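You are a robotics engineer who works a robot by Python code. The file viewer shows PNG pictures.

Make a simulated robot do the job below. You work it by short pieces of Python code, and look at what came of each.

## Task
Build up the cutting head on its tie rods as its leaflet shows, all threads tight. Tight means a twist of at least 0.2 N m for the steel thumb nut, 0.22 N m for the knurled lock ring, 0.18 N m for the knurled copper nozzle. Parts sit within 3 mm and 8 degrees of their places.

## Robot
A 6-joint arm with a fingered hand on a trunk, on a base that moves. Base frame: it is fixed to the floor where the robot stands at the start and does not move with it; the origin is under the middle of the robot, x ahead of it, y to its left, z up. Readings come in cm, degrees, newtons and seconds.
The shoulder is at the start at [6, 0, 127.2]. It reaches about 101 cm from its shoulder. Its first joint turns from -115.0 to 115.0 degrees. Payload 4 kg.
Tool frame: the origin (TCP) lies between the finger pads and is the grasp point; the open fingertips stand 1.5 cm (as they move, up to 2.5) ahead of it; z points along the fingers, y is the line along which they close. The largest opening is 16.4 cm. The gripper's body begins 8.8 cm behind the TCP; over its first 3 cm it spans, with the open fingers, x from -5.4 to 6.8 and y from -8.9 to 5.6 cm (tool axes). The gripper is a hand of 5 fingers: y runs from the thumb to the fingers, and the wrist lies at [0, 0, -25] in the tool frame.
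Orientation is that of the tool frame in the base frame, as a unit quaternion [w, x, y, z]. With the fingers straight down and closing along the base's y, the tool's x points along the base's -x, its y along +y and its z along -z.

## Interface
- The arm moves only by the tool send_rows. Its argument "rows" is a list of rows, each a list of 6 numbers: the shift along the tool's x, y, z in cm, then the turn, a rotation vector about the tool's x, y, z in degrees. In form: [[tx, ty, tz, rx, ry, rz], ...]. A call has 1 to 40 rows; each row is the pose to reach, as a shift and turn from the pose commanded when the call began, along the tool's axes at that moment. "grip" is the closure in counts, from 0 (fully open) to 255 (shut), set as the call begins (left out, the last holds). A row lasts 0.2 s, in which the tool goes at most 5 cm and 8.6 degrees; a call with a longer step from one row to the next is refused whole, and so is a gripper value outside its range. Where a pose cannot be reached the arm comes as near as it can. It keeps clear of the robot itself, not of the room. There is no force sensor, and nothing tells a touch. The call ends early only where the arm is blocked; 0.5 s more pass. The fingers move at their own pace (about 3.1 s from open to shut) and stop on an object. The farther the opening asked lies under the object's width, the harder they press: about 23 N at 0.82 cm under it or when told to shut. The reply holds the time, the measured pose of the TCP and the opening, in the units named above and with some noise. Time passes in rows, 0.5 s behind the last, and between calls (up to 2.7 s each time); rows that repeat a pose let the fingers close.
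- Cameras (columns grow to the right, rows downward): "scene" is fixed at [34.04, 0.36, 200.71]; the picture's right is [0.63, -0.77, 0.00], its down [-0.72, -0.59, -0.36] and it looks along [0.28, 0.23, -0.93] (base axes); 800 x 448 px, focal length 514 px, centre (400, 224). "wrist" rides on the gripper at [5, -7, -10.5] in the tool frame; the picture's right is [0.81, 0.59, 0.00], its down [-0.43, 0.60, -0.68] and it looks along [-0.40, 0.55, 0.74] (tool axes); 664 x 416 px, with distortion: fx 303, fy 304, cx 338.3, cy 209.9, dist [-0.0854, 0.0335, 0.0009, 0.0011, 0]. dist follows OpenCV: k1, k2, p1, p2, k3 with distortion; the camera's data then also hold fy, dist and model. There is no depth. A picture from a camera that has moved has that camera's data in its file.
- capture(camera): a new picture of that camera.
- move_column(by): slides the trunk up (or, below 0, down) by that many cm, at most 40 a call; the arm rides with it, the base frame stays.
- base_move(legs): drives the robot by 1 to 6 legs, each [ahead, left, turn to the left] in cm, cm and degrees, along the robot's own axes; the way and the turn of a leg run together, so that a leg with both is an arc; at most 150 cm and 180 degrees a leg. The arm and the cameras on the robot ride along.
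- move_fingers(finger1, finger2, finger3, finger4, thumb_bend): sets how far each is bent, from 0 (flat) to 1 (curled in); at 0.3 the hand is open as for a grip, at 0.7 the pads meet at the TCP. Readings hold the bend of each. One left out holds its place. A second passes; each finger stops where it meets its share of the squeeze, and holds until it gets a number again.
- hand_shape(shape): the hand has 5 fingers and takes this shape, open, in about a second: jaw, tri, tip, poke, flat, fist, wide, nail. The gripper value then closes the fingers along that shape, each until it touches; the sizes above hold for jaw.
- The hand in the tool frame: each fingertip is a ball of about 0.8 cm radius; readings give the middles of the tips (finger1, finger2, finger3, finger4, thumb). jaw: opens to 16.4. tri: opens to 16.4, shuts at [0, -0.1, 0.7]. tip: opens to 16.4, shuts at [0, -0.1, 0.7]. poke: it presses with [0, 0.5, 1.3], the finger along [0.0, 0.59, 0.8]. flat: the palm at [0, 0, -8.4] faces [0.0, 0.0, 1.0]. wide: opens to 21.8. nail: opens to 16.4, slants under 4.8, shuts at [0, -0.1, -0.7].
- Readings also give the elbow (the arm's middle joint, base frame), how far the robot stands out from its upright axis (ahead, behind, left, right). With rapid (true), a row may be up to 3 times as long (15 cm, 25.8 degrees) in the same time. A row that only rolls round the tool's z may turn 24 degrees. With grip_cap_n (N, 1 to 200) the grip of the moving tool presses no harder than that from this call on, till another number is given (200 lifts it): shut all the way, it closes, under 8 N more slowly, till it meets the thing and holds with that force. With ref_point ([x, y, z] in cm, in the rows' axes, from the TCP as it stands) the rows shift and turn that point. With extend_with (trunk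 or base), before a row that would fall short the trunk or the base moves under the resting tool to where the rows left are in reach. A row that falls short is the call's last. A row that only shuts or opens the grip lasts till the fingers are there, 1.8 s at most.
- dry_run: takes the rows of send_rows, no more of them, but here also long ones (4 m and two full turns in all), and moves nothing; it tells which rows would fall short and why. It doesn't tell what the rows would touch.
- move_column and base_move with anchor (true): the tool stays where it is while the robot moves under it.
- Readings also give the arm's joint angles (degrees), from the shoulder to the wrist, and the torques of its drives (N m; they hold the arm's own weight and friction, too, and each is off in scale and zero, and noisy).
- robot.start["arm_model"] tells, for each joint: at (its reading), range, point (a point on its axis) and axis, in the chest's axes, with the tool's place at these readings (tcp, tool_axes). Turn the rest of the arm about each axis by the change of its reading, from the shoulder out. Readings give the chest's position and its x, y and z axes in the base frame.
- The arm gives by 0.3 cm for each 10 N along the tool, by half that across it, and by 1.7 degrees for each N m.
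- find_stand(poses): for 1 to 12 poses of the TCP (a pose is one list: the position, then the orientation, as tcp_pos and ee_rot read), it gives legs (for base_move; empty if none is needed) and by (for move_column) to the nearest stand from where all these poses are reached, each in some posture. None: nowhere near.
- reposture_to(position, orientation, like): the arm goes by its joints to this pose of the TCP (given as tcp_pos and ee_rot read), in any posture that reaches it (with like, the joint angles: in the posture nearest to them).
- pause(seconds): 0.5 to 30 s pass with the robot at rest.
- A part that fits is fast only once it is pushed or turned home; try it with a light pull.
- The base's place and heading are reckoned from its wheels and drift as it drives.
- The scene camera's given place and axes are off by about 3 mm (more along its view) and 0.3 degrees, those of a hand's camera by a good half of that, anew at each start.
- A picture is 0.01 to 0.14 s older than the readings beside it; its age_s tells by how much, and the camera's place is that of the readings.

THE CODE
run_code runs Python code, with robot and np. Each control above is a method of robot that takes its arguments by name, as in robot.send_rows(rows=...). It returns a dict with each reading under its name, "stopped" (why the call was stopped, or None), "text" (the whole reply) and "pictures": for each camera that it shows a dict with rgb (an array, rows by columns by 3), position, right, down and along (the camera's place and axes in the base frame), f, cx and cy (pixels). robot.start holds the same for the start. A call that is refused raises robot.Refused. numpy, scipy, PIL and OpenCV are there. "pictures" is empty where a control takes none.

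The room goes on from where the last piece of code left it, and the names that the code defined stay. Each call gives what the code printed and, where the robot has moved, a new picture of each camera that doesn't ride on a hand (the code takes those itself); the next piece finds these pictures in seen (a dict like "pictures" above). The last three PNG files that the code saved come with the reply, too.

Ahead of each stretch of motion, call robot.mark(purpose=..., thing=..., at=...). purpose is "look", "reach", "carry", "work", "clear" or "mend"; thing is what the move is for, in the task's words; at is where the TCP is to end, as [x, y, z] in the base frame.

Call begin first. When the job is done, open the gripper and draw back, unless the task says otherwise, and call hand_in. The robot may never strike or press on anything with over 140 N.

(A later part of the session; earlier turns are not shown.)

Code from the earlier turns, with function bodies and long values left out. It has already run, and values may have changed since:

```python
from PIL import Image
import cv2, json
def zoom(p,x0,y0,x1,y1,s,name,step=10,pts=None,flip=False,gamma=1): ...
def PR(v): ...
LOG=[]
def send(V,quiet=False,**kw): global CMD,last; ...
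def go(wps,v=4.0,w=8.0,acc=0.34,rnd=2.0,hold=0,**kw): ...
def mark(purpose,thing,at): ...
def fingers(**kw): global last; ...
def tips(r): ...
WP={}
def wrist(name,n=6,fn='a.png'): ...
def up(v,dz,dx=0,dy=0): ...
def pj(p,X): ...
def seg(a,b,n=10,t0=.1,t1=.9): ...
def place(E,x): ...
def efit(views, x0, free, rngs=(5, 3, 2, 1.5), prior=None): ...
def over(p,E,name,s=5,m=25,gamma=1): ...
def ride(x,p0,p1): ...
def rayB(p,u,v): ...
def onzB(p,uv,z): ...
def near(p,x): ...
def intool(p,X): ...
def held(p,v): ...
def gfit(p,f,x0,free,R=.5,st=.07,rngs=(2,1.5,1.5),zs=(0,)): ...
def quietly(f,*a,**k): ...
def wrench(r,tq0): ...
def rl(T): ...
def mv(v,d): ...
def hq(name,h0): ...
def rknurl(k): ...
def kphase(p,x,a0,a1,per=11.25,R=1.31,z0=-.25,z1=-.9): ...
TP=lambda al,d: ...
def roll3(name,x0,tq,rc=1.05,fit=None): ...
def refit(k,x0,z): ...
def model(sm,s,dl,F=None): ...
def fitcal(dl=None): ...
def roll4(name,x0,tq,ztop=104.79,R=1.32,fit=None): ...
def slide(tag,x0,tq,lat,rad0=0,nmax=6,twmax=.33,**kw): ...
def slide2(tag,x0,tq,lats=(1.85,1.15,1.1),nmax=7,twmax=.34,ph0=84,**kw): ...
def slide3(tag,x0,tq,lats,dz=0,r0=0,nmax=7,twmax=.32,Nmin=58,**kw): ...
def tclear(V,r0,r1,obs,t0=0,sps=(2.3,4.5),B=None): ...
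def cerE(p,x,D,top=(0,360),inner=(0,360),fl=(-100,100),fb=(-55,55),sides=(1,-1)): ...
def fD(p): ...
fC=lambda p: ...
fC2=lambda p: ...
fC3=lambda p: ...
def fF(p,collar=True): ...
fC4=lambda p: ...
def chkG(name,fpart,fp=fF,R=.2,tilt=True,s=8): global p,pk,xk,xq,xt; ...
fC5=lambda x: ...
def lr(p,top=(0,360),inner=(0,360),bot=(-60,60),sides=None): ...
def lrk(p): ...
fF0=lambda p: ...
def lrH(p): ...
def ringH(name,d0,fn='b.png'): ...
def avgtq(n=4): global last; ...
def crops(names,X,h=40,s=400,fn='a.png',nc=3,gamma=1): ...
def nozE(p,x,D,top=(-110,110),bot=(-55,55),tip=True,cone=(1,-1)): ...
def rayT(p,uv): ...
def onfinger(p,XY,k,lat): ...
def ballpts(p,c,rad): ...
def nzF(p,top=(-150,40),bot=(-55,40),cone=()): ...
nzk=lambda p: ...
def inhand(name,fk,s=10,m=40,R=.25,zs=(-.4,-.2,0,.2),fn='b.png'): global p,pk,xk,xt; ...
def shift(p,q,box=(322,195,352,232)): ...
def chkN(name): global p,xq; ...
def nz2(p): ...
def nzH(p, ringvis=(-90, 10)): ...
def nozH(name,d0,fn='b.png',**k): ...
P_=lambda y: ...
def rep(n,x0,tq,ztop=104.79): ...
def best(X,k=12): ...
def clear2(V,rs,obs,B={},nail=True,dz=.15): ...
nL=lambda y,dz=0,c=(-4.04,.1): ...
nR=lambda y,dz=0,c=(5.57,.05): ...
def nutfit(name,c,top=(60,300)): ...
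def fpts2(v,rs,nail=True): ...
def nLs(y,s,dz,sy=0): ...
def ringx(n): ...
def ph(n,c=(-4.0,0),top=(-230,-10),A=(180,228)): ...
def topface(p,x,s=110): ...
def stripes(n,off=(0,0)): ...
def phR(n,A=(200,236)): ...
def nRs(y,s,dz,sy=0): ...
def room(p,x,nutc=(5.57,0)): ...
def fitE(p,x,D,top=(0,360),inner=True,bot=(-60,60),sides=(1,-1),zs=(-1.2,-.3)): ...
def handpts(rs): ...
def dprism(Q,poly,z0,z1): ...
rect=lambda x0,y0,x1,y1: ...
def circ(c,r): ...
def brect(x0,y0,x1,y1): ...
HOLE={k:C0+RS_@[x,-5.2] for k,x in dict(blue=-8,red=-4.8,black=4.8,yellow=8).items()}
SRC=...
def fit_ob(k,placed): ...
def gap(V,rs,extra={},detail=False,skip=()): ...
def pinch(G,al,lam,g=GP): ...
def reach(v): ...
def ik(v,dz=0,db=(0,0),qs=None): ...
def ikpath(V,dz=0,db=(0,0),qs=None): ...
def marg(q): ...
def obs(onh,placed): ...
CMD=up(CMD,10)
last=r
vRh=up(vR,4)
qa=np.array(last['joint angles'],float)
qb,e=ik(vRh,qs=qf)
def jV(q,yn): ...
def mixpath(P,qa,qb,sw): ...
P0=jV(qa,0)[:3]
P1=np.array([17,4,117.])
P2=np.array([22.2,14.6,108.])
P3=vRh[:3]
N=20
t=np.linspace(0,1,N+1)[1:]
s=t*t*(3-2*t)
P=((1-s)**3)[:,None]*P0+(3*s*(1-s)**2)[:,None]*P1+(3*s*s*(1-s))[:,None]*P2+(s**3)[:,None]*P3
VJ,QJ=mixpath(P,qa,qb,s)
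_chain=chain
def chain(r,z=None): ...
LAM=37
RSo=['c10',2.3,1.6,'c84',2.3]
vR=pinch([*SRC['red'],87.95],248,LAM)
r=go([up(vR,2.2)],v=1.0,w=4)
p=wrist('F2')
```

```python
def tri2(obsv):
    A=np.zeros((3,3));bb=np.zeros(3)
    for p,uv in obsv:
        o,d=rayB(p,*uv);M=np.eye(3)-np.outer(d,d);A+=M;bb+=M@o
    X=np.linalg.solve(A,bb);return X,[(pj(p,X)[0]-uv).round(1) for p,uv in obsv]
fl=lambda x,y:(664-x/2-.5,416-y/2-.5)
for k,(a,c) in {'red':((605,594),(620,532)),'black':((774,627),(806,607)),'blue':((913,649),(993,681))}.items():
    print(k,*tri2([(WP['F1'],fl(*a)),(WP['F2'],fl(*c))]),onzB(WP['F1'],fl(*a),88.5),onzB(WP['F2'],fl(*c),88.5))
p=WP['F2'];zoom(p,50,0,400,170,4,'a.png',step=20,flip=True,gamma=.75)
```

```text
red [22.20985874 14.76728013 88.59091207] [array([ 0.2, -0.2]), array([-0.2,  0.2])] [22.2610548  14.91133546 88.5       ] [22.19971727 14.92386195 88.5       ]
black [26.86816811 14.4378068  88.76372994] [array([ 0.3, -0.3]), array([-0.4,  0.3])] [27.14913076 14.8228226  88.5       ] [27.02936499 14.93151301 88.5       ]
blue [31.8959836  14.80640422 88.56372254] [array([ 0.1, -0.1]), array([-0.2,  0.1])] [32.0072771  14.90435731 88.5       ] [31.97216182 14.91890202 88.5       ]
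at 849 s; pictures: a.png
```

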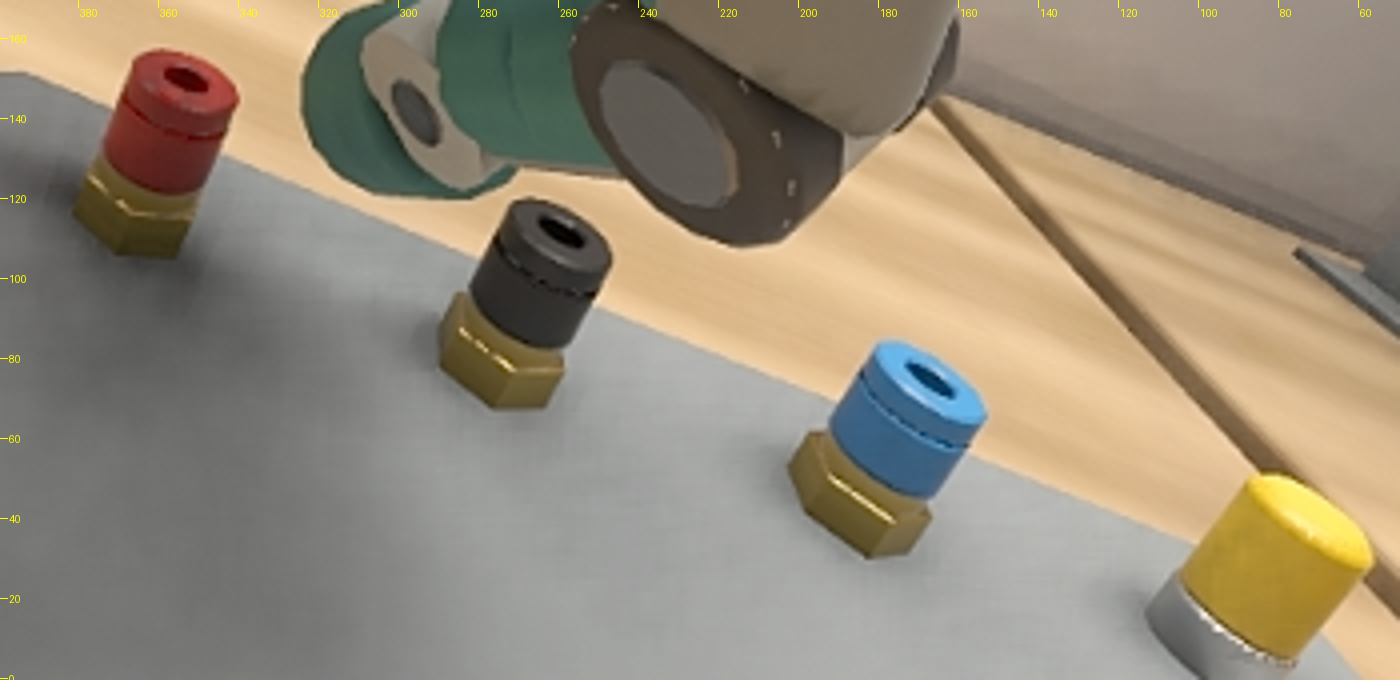

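```python
def hexE(p,x,R,z1,z0,top=True):
    a=near(p,x);E=[];V=[np.array([R*np.cos(np.radians(60*i)),R*np.sin(np.radians(60*i))]) for i in range(7)]
    for i in range(6):
        if np.cos(np.radians(60*i+30-a))>0.3:
            E.append(seg([*V[i],z0],[*V[i+1],z0],6,.12,.88))
    return place(np.concatenate(E),x)
FX={}
for k,x0 in {'red':[22.21,14.77,88.59],'black':[27.03,14.75,88.59],'blue':[31.9,14.8,88.57]}.items():
    mk=lambda p:(lambda x:fitE(p,x,x[6:9],top=(100,260),bot=(-60,60),zs=(-1.1,-.15)))
    x=efit([(WP[n],mk(WP[n])) for n in (['F1','F2'] if k!='black' else ['F2'])],np.r_[x0,0,0,0,.66,.28,1.2],[0,1,2,6,7,8] if k!='black' else [0,1,6,7,8],rngs=(2.5,2,1.5));FX[k]=x
p=WP['F2'];over(p,np.concatenate([mk(p)(x) for x in FX.values()]),'a.png',s=7,m=20,gamma=.7)
x=FX['red']
for n in ['F1','F2']:
    p=WP[n];print(n,[onzB(p,uv,86.45).round(2) for uv in ({'F1':[(384.5,86),(371.5,76.8),(358.8,79.8)],'F2':[(381,117.3),(369.7,106.3),(355.2,105.2)]}[n])])
```

```text
fit [22.24 14.75 88.61  0.    0.    0.    0.67  0.27  1.16] med 0.17 in 1.0 sd [0.   0.01 0.01 0.   0.   0.01]
fit [27.04 14.74 88.59  0.    0.    0.    0.67  0.27  1.17] med 0.11 in 1.0 sd [0.   0.01 0.   0.01 0.01]
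fit [31.79 14.63 88.63  0.    0.    0.    0.67  0.27  1.16] med 0.21 in 0.89 sd [0.02 0.02 0.01 0.   0.01 0.01]
F1 [array([21.6 , 14.61, 86.45]), array([22.28, 14.11, 86.45]), array([23.  , 14.46, 86.45])]
F2 [array([21.53, 14.64, 86.45]), array([22.25, 14.15, 86.45]), array([22.93, 14.53, 86.45])]
at 849 s; pictures: a.png
```

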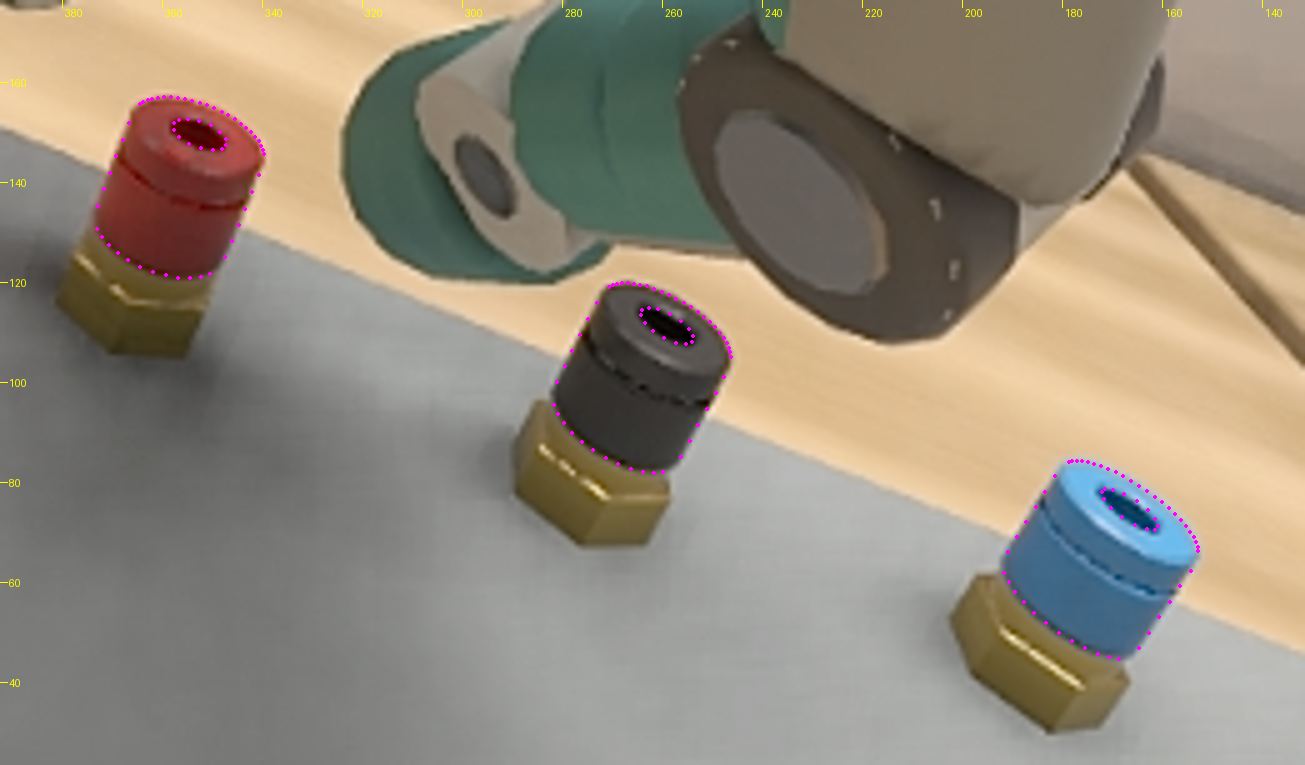

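```python
DF=(.67,.27,1.16);GC=np.array([.38,0,.7])
p=WP['F2'];sh=FX['red'][:3]-[0,0,.58]-held(p,GC)[:3];print(sh.round(2))
vR=CMD+np.r_[sh,0,0,0]
r=go([up(vR,1.3),vR],v=.8,rnd=.5);tips(r)
p=wrist('F3',fn=None);xk=ride(FX['red'][:6],p,p)
fkF=lambda p:(lambda x:fitE(p,x,DF,top=(100,260),bot=(-60,60),zs=(-1.1,-.15)))
over(p,fkF(p)(xk),'a.png',s=8,m=55,gamma=.65);print(intool(p,xk[:3]-[0,0,.58]).round(2))
```

```text
[-0.05 -0.01 -2.25]
t 849.9 meas [ 22.26  14.5   88.83  49.93  34.43 -13.64] d [ 0.13 -0.11  0.18 -0.07  0.12  0.22] w 4.9 q [2.1, 69.5, 0.0, 104.0, 22.4, -31.0, -75.3] tq [1.56, -24.26, 0.91, -1.97, -0.06, -1.01, 0.02] chest z 139.89 
bend [1.0, 0.63, 0.65, 0.84, 0.63] r [-2.1   2.29  1.86 -1.22  2.34] z [-4.71  0.73  0.74 -1.47  0.7 ] lat [-0.12  0.05 -0.04 -0.05 -0.07] w 4.9
[0.32 0.08 0.81]
at 850 s; pictures: scene, a.png
```

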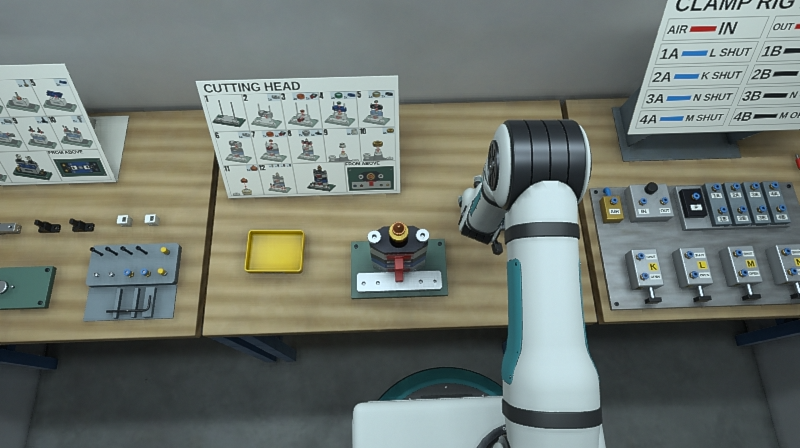

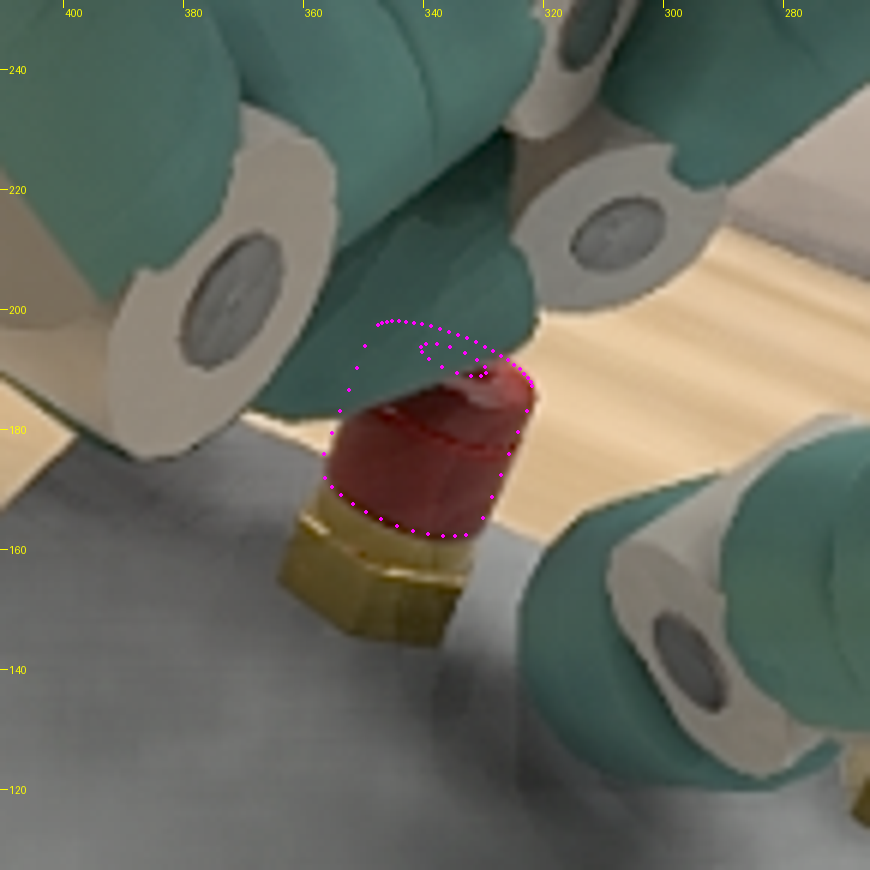

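```python
tq0=avgtq(1).mean(0)
r=fingers(finger2=0.70,thumb_bend=0.70);print(wrench(r,tq0).round(1))
p=wrist('F4',fn=None);over(p,fkF(p)(xk),'a.png',s=8,m=55,gamma=.65);print(intool(p,xk[:3]-[0,0,.58]).round(2))
```

```text
bend [1.0, 0.63, 0.65, 0.84, 0.76] r [-2.1   1.9   1.86 -1.22  0.46] z [-4.71  1.16  0.74 -1.47  0.63] lat [-0.12 -0.18 -0.04 -0.05 -0.03] w 4.26
[ 0.6  3.6  2.  -0.1]
[0.23 0.13 0.87]
at 852 s; pictures: scene, a.png
```

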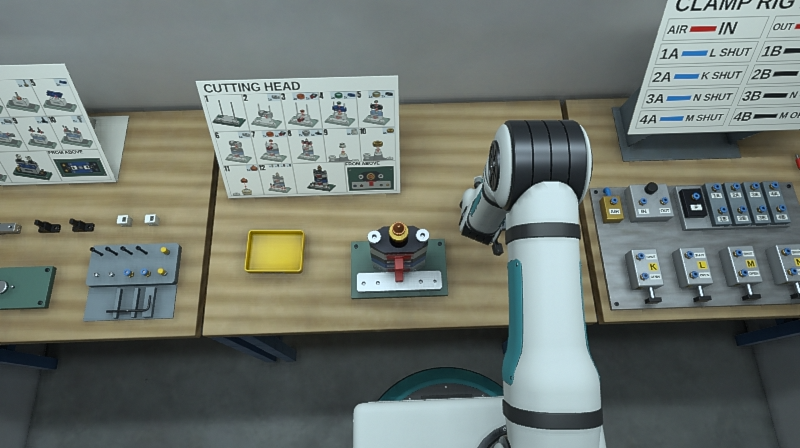

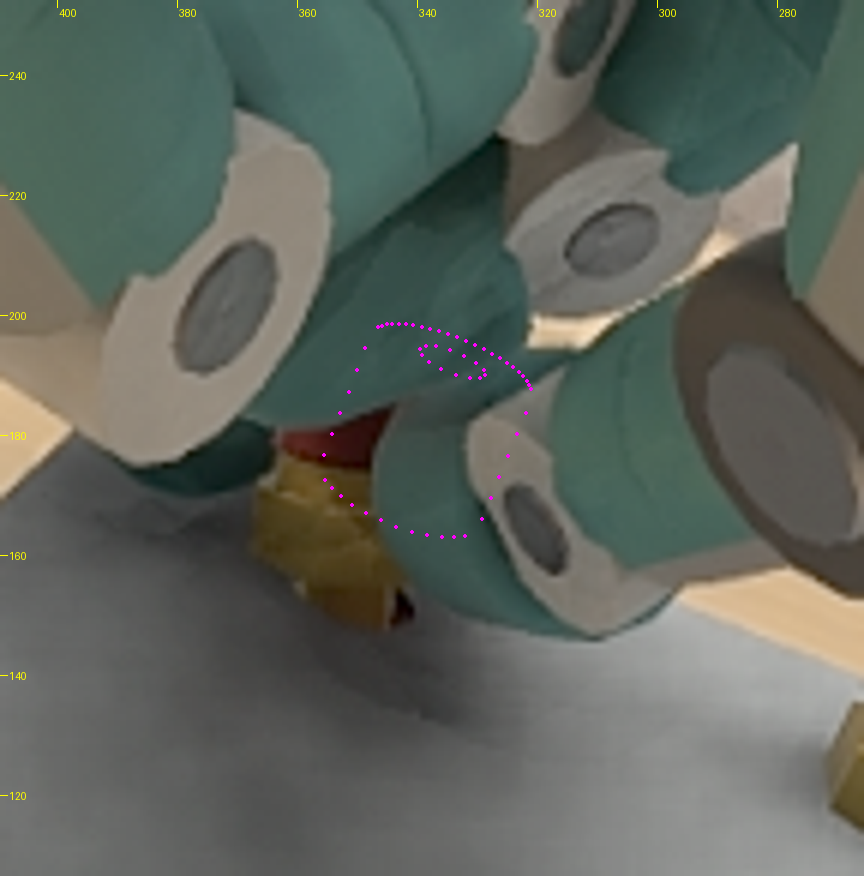

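```python
p=wrist('F4',n=12,fn=None);q_=WP['F3']
a=[cv2.resize(np.ascontiguousarray((255*(x_['rgb'][132:196,322:386]/255.)**.55).astype(np.uint8)[::-1,::-1]),(700,700),interpolation=cv2.INTER_CUBIC) for x_ in (q_,p)]
Image.fromarray(np.concatenate(a,1)).save('a.png')
print(last['text'])
for c,r_ in LOG[-3:]: print(r_['fingertips'])
```

```text
clock: 851.7
tcp_pos: [85.65, 15.11, 88.83]
ee_rot: [0.299, -0.01, 0.949, 0.104]
grip_width: 4.26
shape: fingers
bend: [1.0, 0.63, 0.65, 0.84, 0.76]
fingertips: [[-1.96, 0.76, -4.71], [0.97, 1.64, 1.16], [-1.12, 1.48, 0.74], [1.18, 0.33, -1.47], [0.03, -0.46, 0.63]]
joint angles: [2.1, 69.5, 0.0, 104.2, 22.6, -31.0, -75.4]
joint torques: [-0.29, -25.14, 0.81, -3.49, -0.6, -1.04, -0.08]
elbow: [65.05, 4.65, 148.73]
trunk travel left (down, up): [-93.0, 6.0]
robot x, y, heading: [33.58, -20.9, 41.3]
stands out: [66.5, 33.4, 30.8, 30.8]
chest position: [33.77, -20.71, 139.85]
chest axes: [[0.753, 0.6581, -0.0015], [-0.6581, 0.753, -0.0003], [0.0009, 0.0012, 1.0]]
[[-1.96, 0.76, -4.71], [1.79, 2.42, 0.73], [0.57, 0.4, -0.32], [0.38, -0.66, -0.28], [0.04, -2.93, 0.64]]
[[-1.96, 0.76, -4.71], [1.39, 1.82, 0.73], [-1.12, 1.48, 0.74], [1.18, 0.33, -1.47], [0.07, -2.34, 0.7]]
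[[-1.96, 0.76, -4.71], [1.39, 1.82, 0.73], [-1.12, 1.48, 0.74], [1.18, 0.33, -1.47], [0.07, -2.34, 0.7]]
at 852 s; pictures: a.png
```

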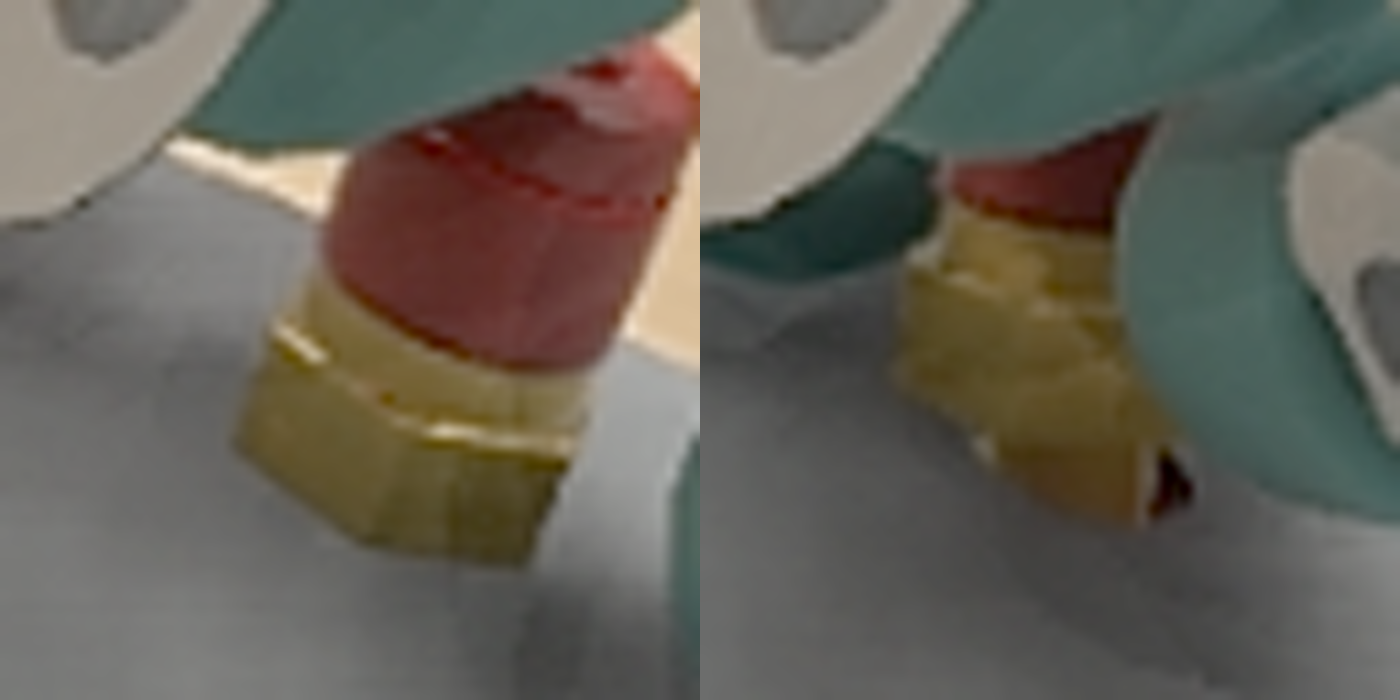

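```python
mark('mend','red fitting',CMD)
r=fingers(thumb_bend=0.665);print(wrench(r,tq0).round(1))
def cmpv(names,box=(322,132,386,196),fn='a.png',s=600,g=.55):
    x0,y0,x1,y1=box
    a=[cv2.resize(np.ascontiguousarray((255*(WP[n]['rgb'][y0:y1,x0:x1]/255.)**g).astype(np.uint8)[::-1,::-1]),(s,int(s*(y1-y0)/(x1-x0))),interpolation=cv2.INTER_CUBIC) for n in names]
    Image.fromarray(np.concatenate(a,1)).save(fn)
p=wrist('F5',fn=None);cmpv(['F3','F4','F5'],s=460)
```

```text
bend [1.0, 0.63, 0.65, 0.84, 0.7] r [-2.1   1.79  1.75 -1.22  2.15] z [-4.71  1.11  0.63 -1.47  1.07] lat [-0.12 -0.2   0.07 -0.05  0.04] w 5.24
[ 0.9 -1.2  1.3 -0. ]
at 853 s; pictures: scene, a.png
```

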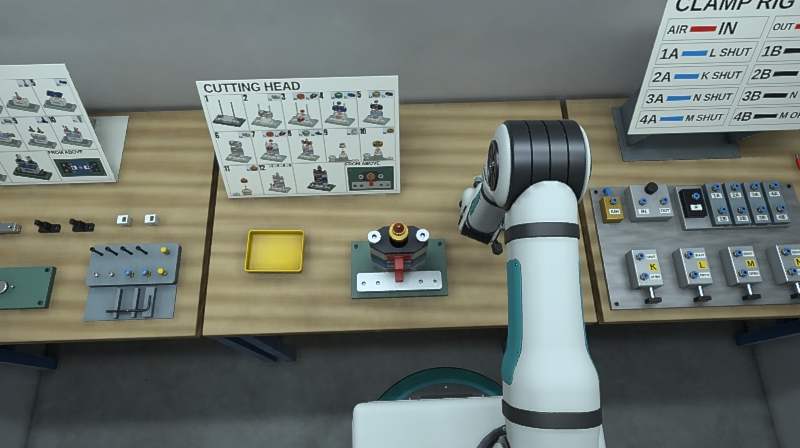

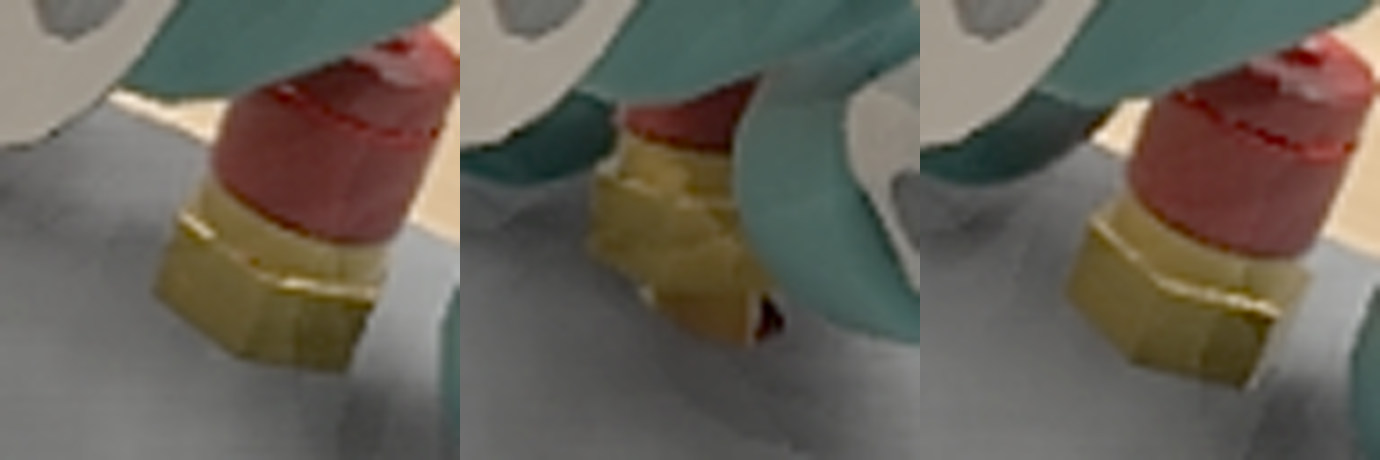

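```python
cmpv(['F3','F5'],box=(200,100,440,330),s=720,g=.6)
cmpv(['F4'],box=(200,100,440,330),s=720,g=.6,fn='b.png')
# earlier readings in 'fingers' mode
k_=None
for c,r_ in LOG:
    if r_['shape']=='fingers':
        s_=(tuple(r_['bend']))
        if s_!=k_: print(r_['clock'],r_['bend'],*rl(r_['fingertips']))
        k_=s_
```

```text
0.08 -0.07  0.05  0.02] [0.67 0.83 0.65 0.71 1.12]
437.5 [0.61, 0.61, 0.61, 0.61, 0.44] [2.63 2.66 2.6  2.77 6.55] [-0.02 -0.08 -0.07  0.05 -0.04] [0.67 0.83 0.65 0.71 0.52]
438.9 [0.61, 0.61, 0.61, 0.61, 0.45] [2.63 2.66 2.6  2.77 5.87] [-0.02 -0.08 -0.07  0.05 -0.02] [0.67 0.83 0.65 0.71 0.53]
440.5 [0.61, 0.61, 0.61, 0.61, 0.46] [2.63 2.66 2.6  2.77 5.77] [-0.02 -0.08 -0.07  0.05  0.01] [0.67 0.83 0.65 0.71 0.7 ]
442.9 [0.61, 0.61, 0.61, 0.61, 0.45] [2.63 2.66 2.6  2.77 5.63] [-0.02 -0.08 -0.07  0.05  0.01] [0.67 0.83 0.65 0.71 0.55]
444.0 [0.61, 0.61, 0.61, 0.61, 0.43] [2.63 2.66 2.6  2.77 5.74] [-0.02 -0.08 -0.07  0.05 -0.02] [0.67 0.83 0.65 0.71 0.55]
444.5 [0.61, 0.61, 0.61, 0.61, 0.47] [2.63 2.66 2.59 2.77 5.71] [-0.02 -0.08  0.08  0.05 -0.04] [0.67 0.83 0.69 0.71 0.84]
445.0 [0.61, 0.61, 0.61, 0.61, 0.48] [2.63 2.66 2.54 2.77 5.71] [-0.02 -0.08  0.09  0.05 -0.04] [0.67 0.83 0.72 0.71 0.84]
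445.6 [0.61, 0.61, 0.61, 0.61, 0.49] [2.63 2.66 2.54 2.77 5.4 ] [-0.02 -0.08  0.09  0.05  0.06] [0.67 0.83 0.72 0.71 0.76]
446.2 [0.61, 0.61, 0.61, 0.61, 0.5] [2.63 2.66 2.54 2.77 5.09] [-0.02 -0.08  0.09  0.05 -0.03] [0.67 0.83 0.72 0.71 0.66]
447.3 [0.61, 0.61, 0.61, 0.61, 0.49] [2.63 2.66 2.54 2.77 5.42] [-0.02 -0.08  0.09  0.05 -0.04] [0.67 0.83 0.72 0.71 0.71]
481.3 [0.6, 0.3, 0.3, 0.6, 0.0] [ 2.8   8.97  9.03  2.81 11.93] [-0.04 -0.06 -0.03  0.   -0.06] [ 0.72  0.62  0.67  0.56 -1.32]
485.9 [0.65, 0.3, 0.3, 0.63, 0.0] [ 1.79  8.97  9.03  1.99 11.93] [-0.14 -0.06 -0.03  0.04 -0.06] [ 0.72  0.62  0.67  0.88 -1.32]
508.0 [0.0, 0.61, 0.61, 0.02, 0.6] [11.77  2.69  2.58 11.68  2.7 ] [ 0.05 -0.12 -0.06 -0.01 -0.05] [-1.13  0.63  0.67 -1.07  0.68]
510.8 [0.0, 0.65, 0.65, 0.02, 0.65] [11.77  1.88  1.83 11.68  1.77] [ 0.05 -0.17 -0.1  -0.01 -0.02] [-1.13  0.66  0.76 -1.07  0.67]
512.9 [0.0, 0.61, 0.61, 0.02, 0.61] [11.77  2.59  2.52 11.68  2.54] [ 0.05  0.   -0.12 -0.01  0.01] [-1.13  0.75  0.68 -1.07  0.68]
515.5 [0.0, 0.64, 0.65, 0.02, 0.65] [11.77  1.85  1.78 11.68  1.86] [ 0.05 -0.21 -0.08 -0.01  0.04] [-1.13  0.8   0.81 -1.07  0.65]
517.8 [0.0, 0.61, 0.61, 0.02, 0.61] [11.77  2.72  2.57 11.68  2.7 ] [ 0.05 -0.03  0.09 -0.01  0.01] [-1.13  0.65  0.64 -1.07  0.72]
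520.9 [0.0, 0.65, 0.65, 0.02, 0.64] [11.77  1.84  1.79 11.68  1.8 ] [ 0.05 -0.21 -0.07 -0.01 -0.07] [-1.13  0.72  0.67 -1.07  0.67]
523.9 [0.0, 0.61, 0.61, 0.02, 0.61] [11.77  2.57  2.55 11.68  2.79] [ 0.05 -0.04 -0.04 -0.01  0.02] [-1.13  0.78  0.65 -1.07  0.66]
526.4 [0.0, 0.65, 0.64, 0.02, 0.67] [11.77  1.83  1.97 11.68  1.76] [ 0.05  0.23  0.15 -0.01  0.02] [-1.13  0.73  0.73 -1.07  0.84]
528.5 [0.0, 0.61, 0.61, 0.02, 0.61] [11.77  2.69  2.67 11.68  2.71] [ 0.05  0.05 -0.01 -0.01  0.08] [-1.13  0.76  0.66 -1.07  0.74]
531.1 [0.0, 0.65, 0.65, 0.02, 0.64] [11.77  1.67  1.64 11.68  1.85] [ 0.05 -0.1   0.03 -0.01  0.02] [-1.13  0.75  0.86 -1.07  0.62]
533.2 [0.0, 0.61, 0.61, 0.02, 0.61] [11.77  2.61  2.61 11.68  2.66] [ 0.05 -0.02  0.03 -0.01 -0.04] [-1.13  0.71  0.76 -1.07  0.6 ]
535.9 [0.0, 0.65, 0.65, 0.02, 0.64] [11.77  1.77  1.87 11.68  1.92] [ 0.05 -0.06 -0.06 -0.01  0.02] [-1.13  0.81  0.87 -1.07  0.61]
538.1 [0.0, 0.61, 0.61, 0.02, 0.61] [11.77  2.59  2.55 11.68  2.58] [ 0.05  0.   -0.08 -0.01 -0.03] [-1.13  0.6   0.7  -1.07  0.61]
540.8 [0.0, 0.64, 0.64, 0.02, 0.69] [11.77  1.89  2.09 11.68  1.65] [ 0.05  0.1  -0.15 -0.01 -0.02] [-1.13  0.63  0.71 -1.07  0.8 ]
543.0 [0.0, 0.61, 0.61, 0.02, 0.61] [11.77  2.75  2.63 11.68  2.74] [ 0.05 -0.03 -0.09 -0.01 -0.02] [-1.13  0.66  0.77 -1.07  0.68]
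545.4 [0.0, 0.65, 0.64, 0.02, 0.64] [11.77  1.82  1.82 11.68  1.94] [ 0.05 -0.1  -0.05 -0.01  0.02] [-1.13  0.77  0.84 -1.07  0.69]
548.1 [0.0, 0.61, 0.61, 0.02, 0.61] [11.77  2.67  2.65 11.68  2.72] [ 0.05 -0.01  0.02 -0.01  0.04] [-1.13  0.67  0.72 -1.07  0.67]
550.5 [0.0, 0.65, 0.64, 0.02, 0.65] [11.77  1.81  1.86 11.68  1.72] [ 0.05 -0.04 -0.04 -0.01  0.03] [-1.13  0.79  0.92 -1.07  0.64]
552.9 [0.0, 0.61, 0.61, 0.02, 0.61] [11.77  2.61  2.55 11.68  2.7 ] [ 0.05  0.02 -0.03 -0.01 -0.  ] [-1.13  0.75  0.76 -1.07  0.64]
555.4 [0.0, 0.65, 0.64, 0.02, 0.67] [11.77  1.88  2.   11.68  1.8 ] [ 0.05  0.1   0.05 -0.01  0.02] [-1.13  0.75  0.72 -1.07  0.84]
557.5 [0.0, 0.61, 0.61, 0.02, 0.61] [11.77  2.72  2.73 11.68  2.74] [ 0.05 -0.03 -0.03 -0.01 -0.  ] [-1.13  0.76  0.6  -1.07  0.75]
560.1 [0.0, 0.64, 0.64, 0.02, 0.69] [11.77  1.97  2.02 11.68  1.67] [ 0.05  0.08 -0.05 -0.01  0.02] [-1.13  0.77  0.77 -1.07  0.96]
562.2 [0.0, 0.61, 0.61, 0.02, 0.61] [11.77  2.53  2.69 11.68  2.74] [ 0.05  0.02 -0.02 -0.01 -0.07] [-1.13  0.72  0.7  -1.07  0.71]
564.8 [0.0, 0.64, 0.64, 0.02, 0.68] [11.77  1.9   1.92 11.68  1.77] [ 0.05  0.18  0.1  -0.01 -0.02] [-1.13  0.73  0.8  -1.07  0.89]
567.2 [0.0, 0.61, 0.61, 0.02, 0.61] [11.77  2.59  2.64 11.68  2.82] [ 0.05  0.02 -0.04 -0.01  0.01] [-1.13  0.72  0.75 -1.07  0.72]
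570.0 [0.0, 0.65, 0.64, 0.02, 0.64] [11.77  1.84  1.9  11.68  1.72] [ 0.05 -0.16 -0.09 -0.01 -0.01] [-1.13  0.69  0.68 -1.07  0.45]
572.6 [0.0, 0.61, 0.61, 0.02, 0.61] [11.77  2.67  2.59 11.68  2.64] [ 0.05 -0.07  0.04 -0.01 -0.04] [-1.13  0.72  0.75 -1.07  0.71]
575.0 [0.0, 0.65, 0.64, 0.02, 0.66] [11.77  1.79  1.92 11.68  1.83] [ 0.05  0.33 -0.05 -0.01  0.08] [-1.13  0.73  0.71 -1.07  0.72]
577.4 [0.0, 0.61, 0.61, 0.02, 0.61] [11.77  2.71  2.67 11.68  2.72] [ 0.05  0.09 -0.02 -0.01  0.02] [-1.13  0.59  0.64 -1.07  0.64]
580.0 [0.0, 0.64, 0.64, 0.02, 0.66] [11.77  1.9   1.94 11.68  1.73] [ 0.05 -0.05 -0.01 -0.01  0.04] [-1.13  0.73  0.68 -1.07  0.84]
582.5 [0.0, 0.61, 0.61, 0.02, 0.61] [11.77  2.69  2.73 11.68  2.72] [ 0.05  0.08 -0.   -0.01  0.05] [-1.13  0.65  0.76 -1.07  0.66]
585.1 [0.0, 0.65, 0.65, 0.02, 0.64] [11.77  1.76  1.75 11.68  1.79] [ 0.05 -0.03 -0.02 -0.01 -0.02] [-1.13  0.73  0.85 -1.07  0.46]
587.3 [0.0, 0.61, 0.61, 0.02, 0.6] [11.77  2.72  2.55 11.68  2.68] [ 0.05  0.02 -0.03 -0.01 -0.04] [-1.13  0.7   0.71 -1.07  0.62]
589.8 [0.0, 0.64, 0.64, 0.02, 0.69] [11.77  1.84  1.92 11.68  1.61] [ 0.05  0.47 -0.07 -0.01  0.04] [-1.13  0.71  0.8  -1.07  0.81]
592.0 [0.0, 0.61, 0.61, 0.02, 0.61] [11.77  2.64  2.62 11.68  2.75] [ 0.05  0.05 -0.01 -0.01  0.08] [-1.13  0.71  0.6  -1.07  0.68]
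594.8 [0.0, 0.64, 0.63, 0.02, 0.66] [11.77  2.    2.04 11.68  1.77] [ 0.05 -0.09 -0.11 -0.01 -0.03] [-1.13  0.76  0.79 -1.07  0.81]
596.9 [0.0, 0.61, 0.61, 0.02, 0.6] [11.77  2.67  2.7  11.68  2.68] [ 0.05 -0.02 -0.15 -0.01 -0.05] [-1.13  0.7   0.64 -1.07  0.54]
599.5 [0.0, 0.65, 0.65, 0.02, 0.65] [11.77  1.91  1.76 11.68  1.77] [ 0.05  0.05 -0.04 -0.01  0.02] [-1.13  0.77  0.69 -1.07  0.67]
601.7 [0.0, 0.61, 0.61, 0.02, 0.61] [11.77  2.72  2.68 11.68  2.56] [ 0.05 -0.02  0.03 -0.01 -0.01] [-1.13  0.68  0.74 -1.07  0.76]
604.3 [0.0, 0.65, 0.65, 0.02, 0.67] [11.77  1.9   1.99 11.68  1.87] [ 0.05  0.5   0.   -0.01  0.03] [-1.13  0.58  0.76 -1.07  0.86]
606.6 [0.0, 0.61, 0.61, 0.02, 0.61] [11.77  2.67  2.64 11.68  2.68] [ 0.05  0.11  0.05 -0.01 -0.04] [-1.13  0.57  0.53 -1.07  0.69]
609.1 [0.0, 0.65, 0.65, 0.02, 0.66] [11.77  1.79  1.79 11.68  1.84] [ 0.05  0.2  -0.3  -0.01  0.01] [-1.13  0.51  0.84 -1.07  0.76]
611.4 [0.0, 0.61, 0.61, 0.02, 0.61] [11.77  2.59  2.62 11.68  2.66] [ 0.05  0.01  0.03 -0.01 -0.02] [-1.13  0.64  0.58 -1.07  0.62]
614.1 [0.0, 0.67, 0.64, 0.02, 0.64] [11.77  1.52  1.77 11.68  1.63] [ 0.05 -0.84 -0.93 -0.01  0.01] [-1.13  0.66  0.83 -1.07  0.47]
616.5 [0.0, 0.61, 0.61, 0.02, 0.61] [11.77  2.57  2.66 11.68  2.56] [ 0.05  0.07  0.04 -0.01 -0.04] [-1.13  0.74  0.72 -1.07  0.69]
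619.3 [0.0, 0.65, 0.64, 0.02, 0.64] [11.77  1.7   1.78 11.68  1.86] [ 0.05 -0.23  0.34 -0.01 -0.01] [-1.13  0.79  0.81 -1.07  0.6 ]
622.9 [0.0, 0.0, 0.07, 0.02, 0.41] [11.77 11.75 11.58 11.68  4.79] [ 0.05  0.01  0.04 -0.01  0.05] [-1.13 -1.01 -0.99 -1.07  0.09]
845.8 [1.0, 0.6, 0.76, 0.76, 0.6] [-2.1   3.01 -0.01 -0.16  2.93] [ 0.12 -0.03 -0.7   0.75  0.04] [-4.71  0.73 -0.32 -0.28  0.64]
848.6 [1.0, 0.63, 0.65, 0.84, 0.63] [-2.1   2.29  1.86 -1.22  2.34] [ 0.12 -0.05  0.04  0.05  0.07] [-4.71  0.73  0.74 -1.47  0.7 ]
at 853 s; pictures: a.png, b.png
```

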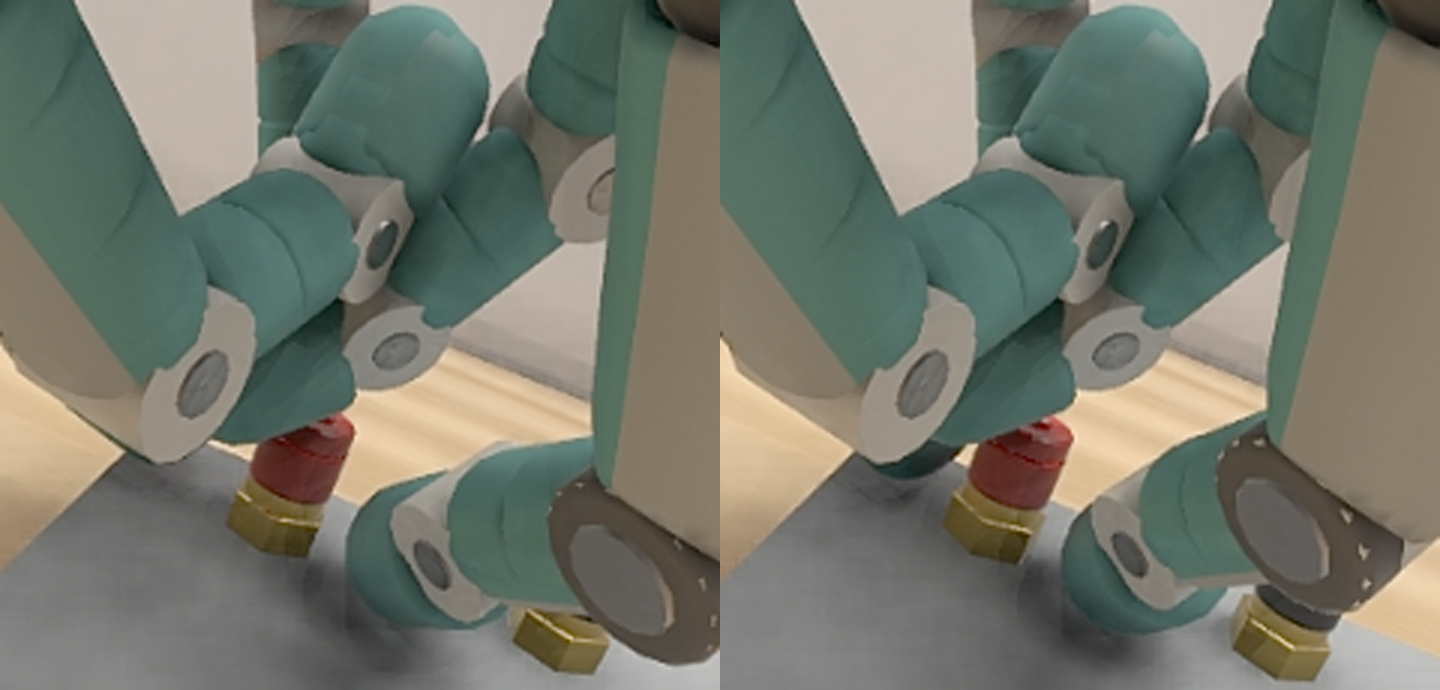

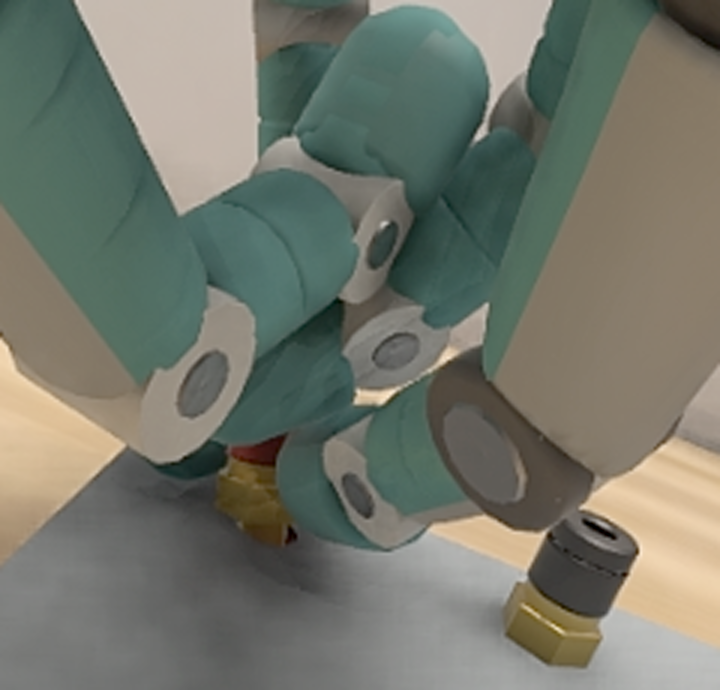

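```python
r=go([up(CMD,1.5)],v=1.0);tips(r)
r=fingers(finger2=0.61,thumb_bend=0.655)
```

```text
t 854.3 meas [ 22.19  14.57  90.4   50.05  34.52 -13.52] d [ 0.06 -0.03  0.25  0.05  0.21  0.34] w 4.85 q [2.1, 67.1, 0.0, 105.9, 23.0, -30.5, -76.1] tq [1.43, -23.65, 0.73, -2.41, 0.02, -0.97, -0.03] chest z 139.99 
bend [1.0, 0.63, 0.65, 0.84, 0.66] r [-2.1   1.79  1.75 -1.22  1.76] z [-4.71  1.11  0.63 -1.47  0.8 ] lat [-0.12 -0.2   0.07 -0.05  0.  ] w 4.85
bend [1.0, 0.59, 0.65, 0.84, 0.65] r [-2.1   2.84  1.75 -1.22  1.85] z [-4.71  0.77  0.63 -1.47  0.59] lat [-0.12  0.03  0.07 -0.05  0.01] w 4.69
at 856 s; pictures: scene
```

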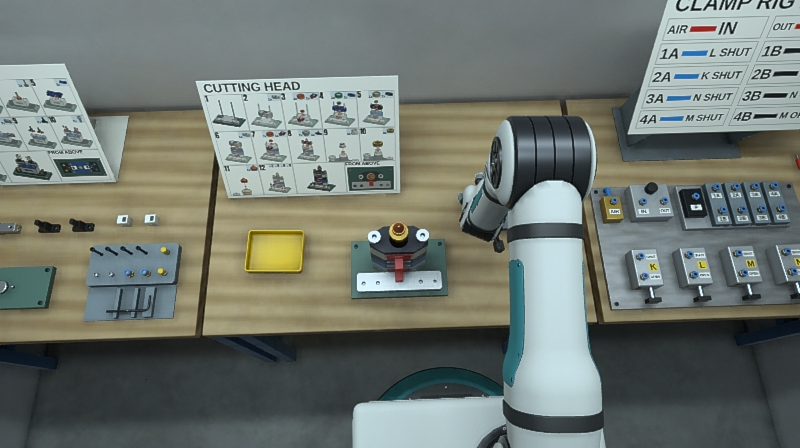

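```python
r=fingers(thumb_bend=0.68)
p=wrist('F6',fn=None);xk=quietly(gfit,p,fkF(p),FX['red'][:6],[0,1],R=.3);xt=efit([(p,fkF(p))],xk,[0,1,4,5],rngs=(2,1.5));over(p,fkF(p)(xk),'b.png',s=8,m=45,gamma=.65)
PD=np.array([.309,.951,0])
sh=xk[:3]-[0,0,.58]-held(p,[.39,0,.72])[:3];dp=PR(CMD)[1]@PD;print(sh.round(2),dp.round(2))
```

```text
bend [1.0, 0.61, 0.65, 0.84, 0.68] r [-2.1   2.78  1.75 -1.22  1.14] z [-4.71  0.66  0.63 -1.47  0.68] lat [-0.12  0.01  0.07 -0.05 -0.02] w 4.51
fit [22.1  14.89 88.61  0.    0.    0.  ] med 0.18 in 0.95 sd [0.   0.01]
fit [22.1  14.88 88.61  0.    1.34 -0.02] med 0.14 in 0.95 sd [0.01 0.01 0.68 0.55]
[-0.07  0.19 -1.63] [-0.93  0.37 -0.  ]
at 857 s; pictures: scene, b.png
```

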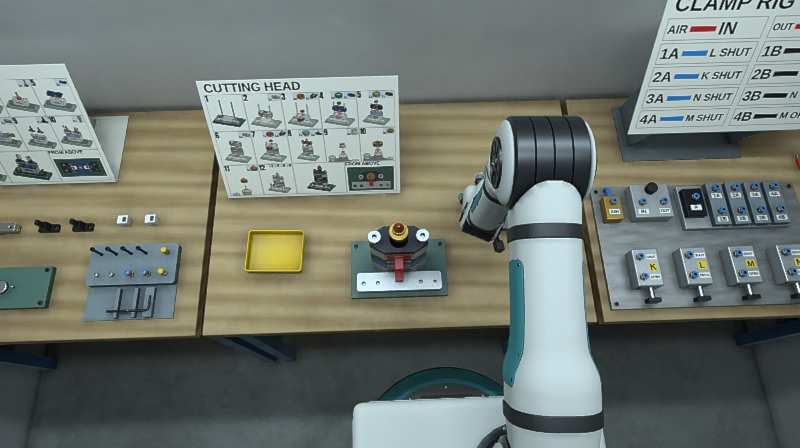

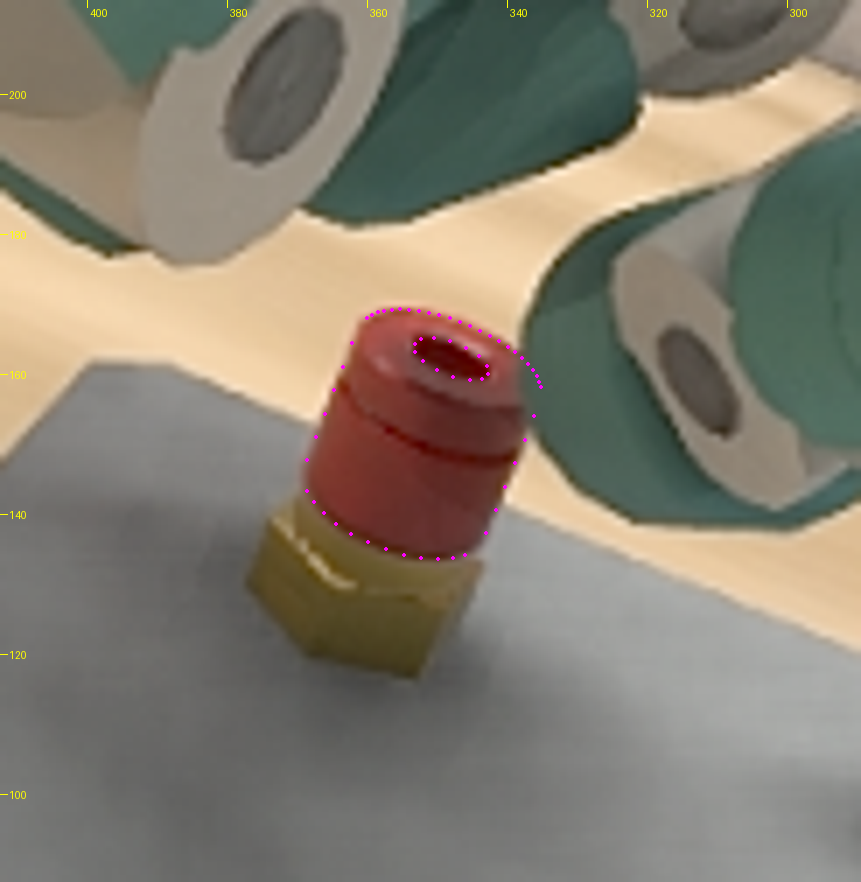

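```python
sh=xk[:3]-[0,0,.58]-held(p,[.42,.14,.72])[:3];vR=CMD+np.r_[sh,0,0,0]
mark('reach','red fitting',vR)
r=go([up(mv(vR,-.4*dp),1.35),up(mv(vR,-.4*dp),.25),vR],v=.6,rnd=.3);tips(r)
p=wrist('F7',fn=None);over(p,fkF(p)(xk),'b.png',s=8,m=45,gamma=.65);print(intool(p,xk[:3]-[0,0,.58]).round(2))
```

```text
t 858.2 meas [ 22.29  14.77  88.72  50.05  34.52 -13.52] d [0.09 0.03 0.21 0.05 0.21 0.34] w 4.51 q [2.0, 69.9, 0.0, 103.5, 22.8, -30.9, -75.8] tq [0.94, -24.86, 0.68, -2.18, -0.01, -0.85, -0.07] chest z 139.99 
bend [1.0, 0.61, 0.65, 0.84, 0.68] r [-2.1   2.78  1.75 -1.22  1.2 ] z [-4.71  0.66  0.63 -1.47  0.7 ] lat [-0.12  0.01  0.07 -0.05 -0.04] w 4.51
[0.37 0.13 0.66]
at 858 s; pictures: scene, b.png
```

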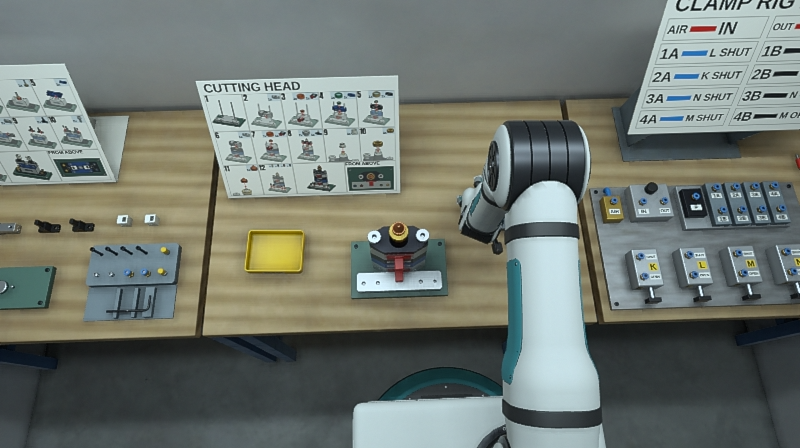

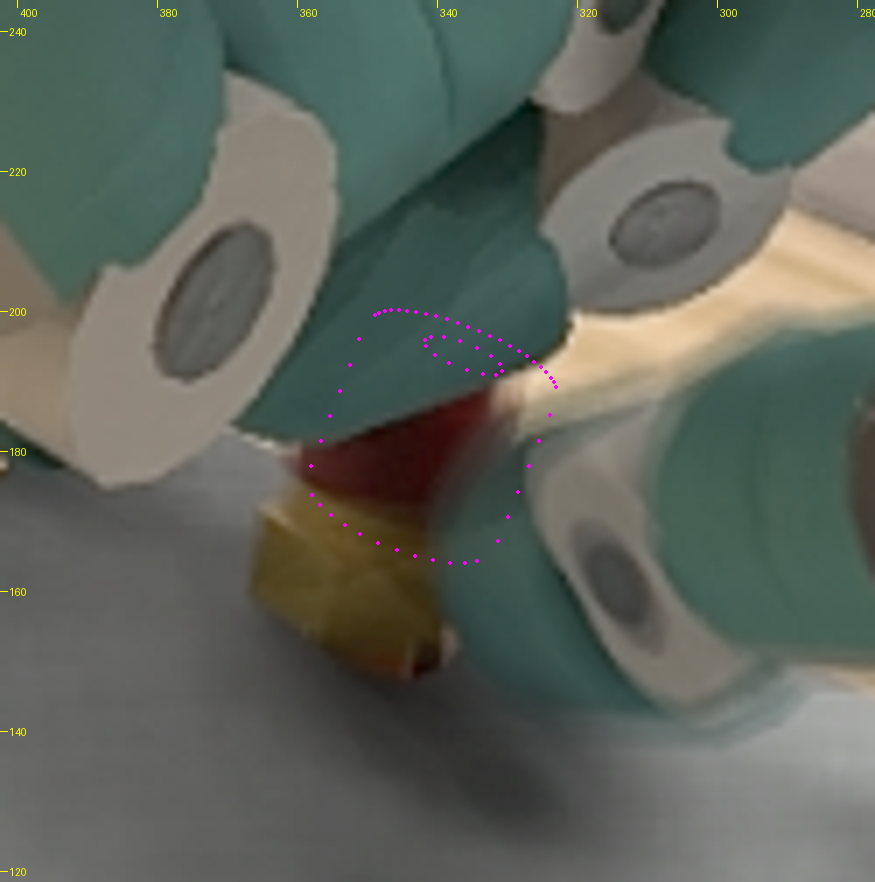

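```python
p=wrist('F8',n=1,fn=None)
r=robot.pause(seconds=.5);last=r;tips(r);print(wrench(r,tq0).round(1))
p=wrist('F9',n=1,fn=None);cmpv(['F7','F8','F9'],box=(290,125,380,215),s=480)
```

```text
bend [1.0, 0.61, 0.65, 0.84, 0.69] r [-2.1   2.78  1.75 -1.22  0.94] z [-4.71  0.66  0.63 -1.47  0.39] lat [-0.12  0.01  0.07 -0.05 -0.02] w 4.21
[ 0.7  1.7  0.2 -0. ]
at 859 s; pictures: scene, a.png
```

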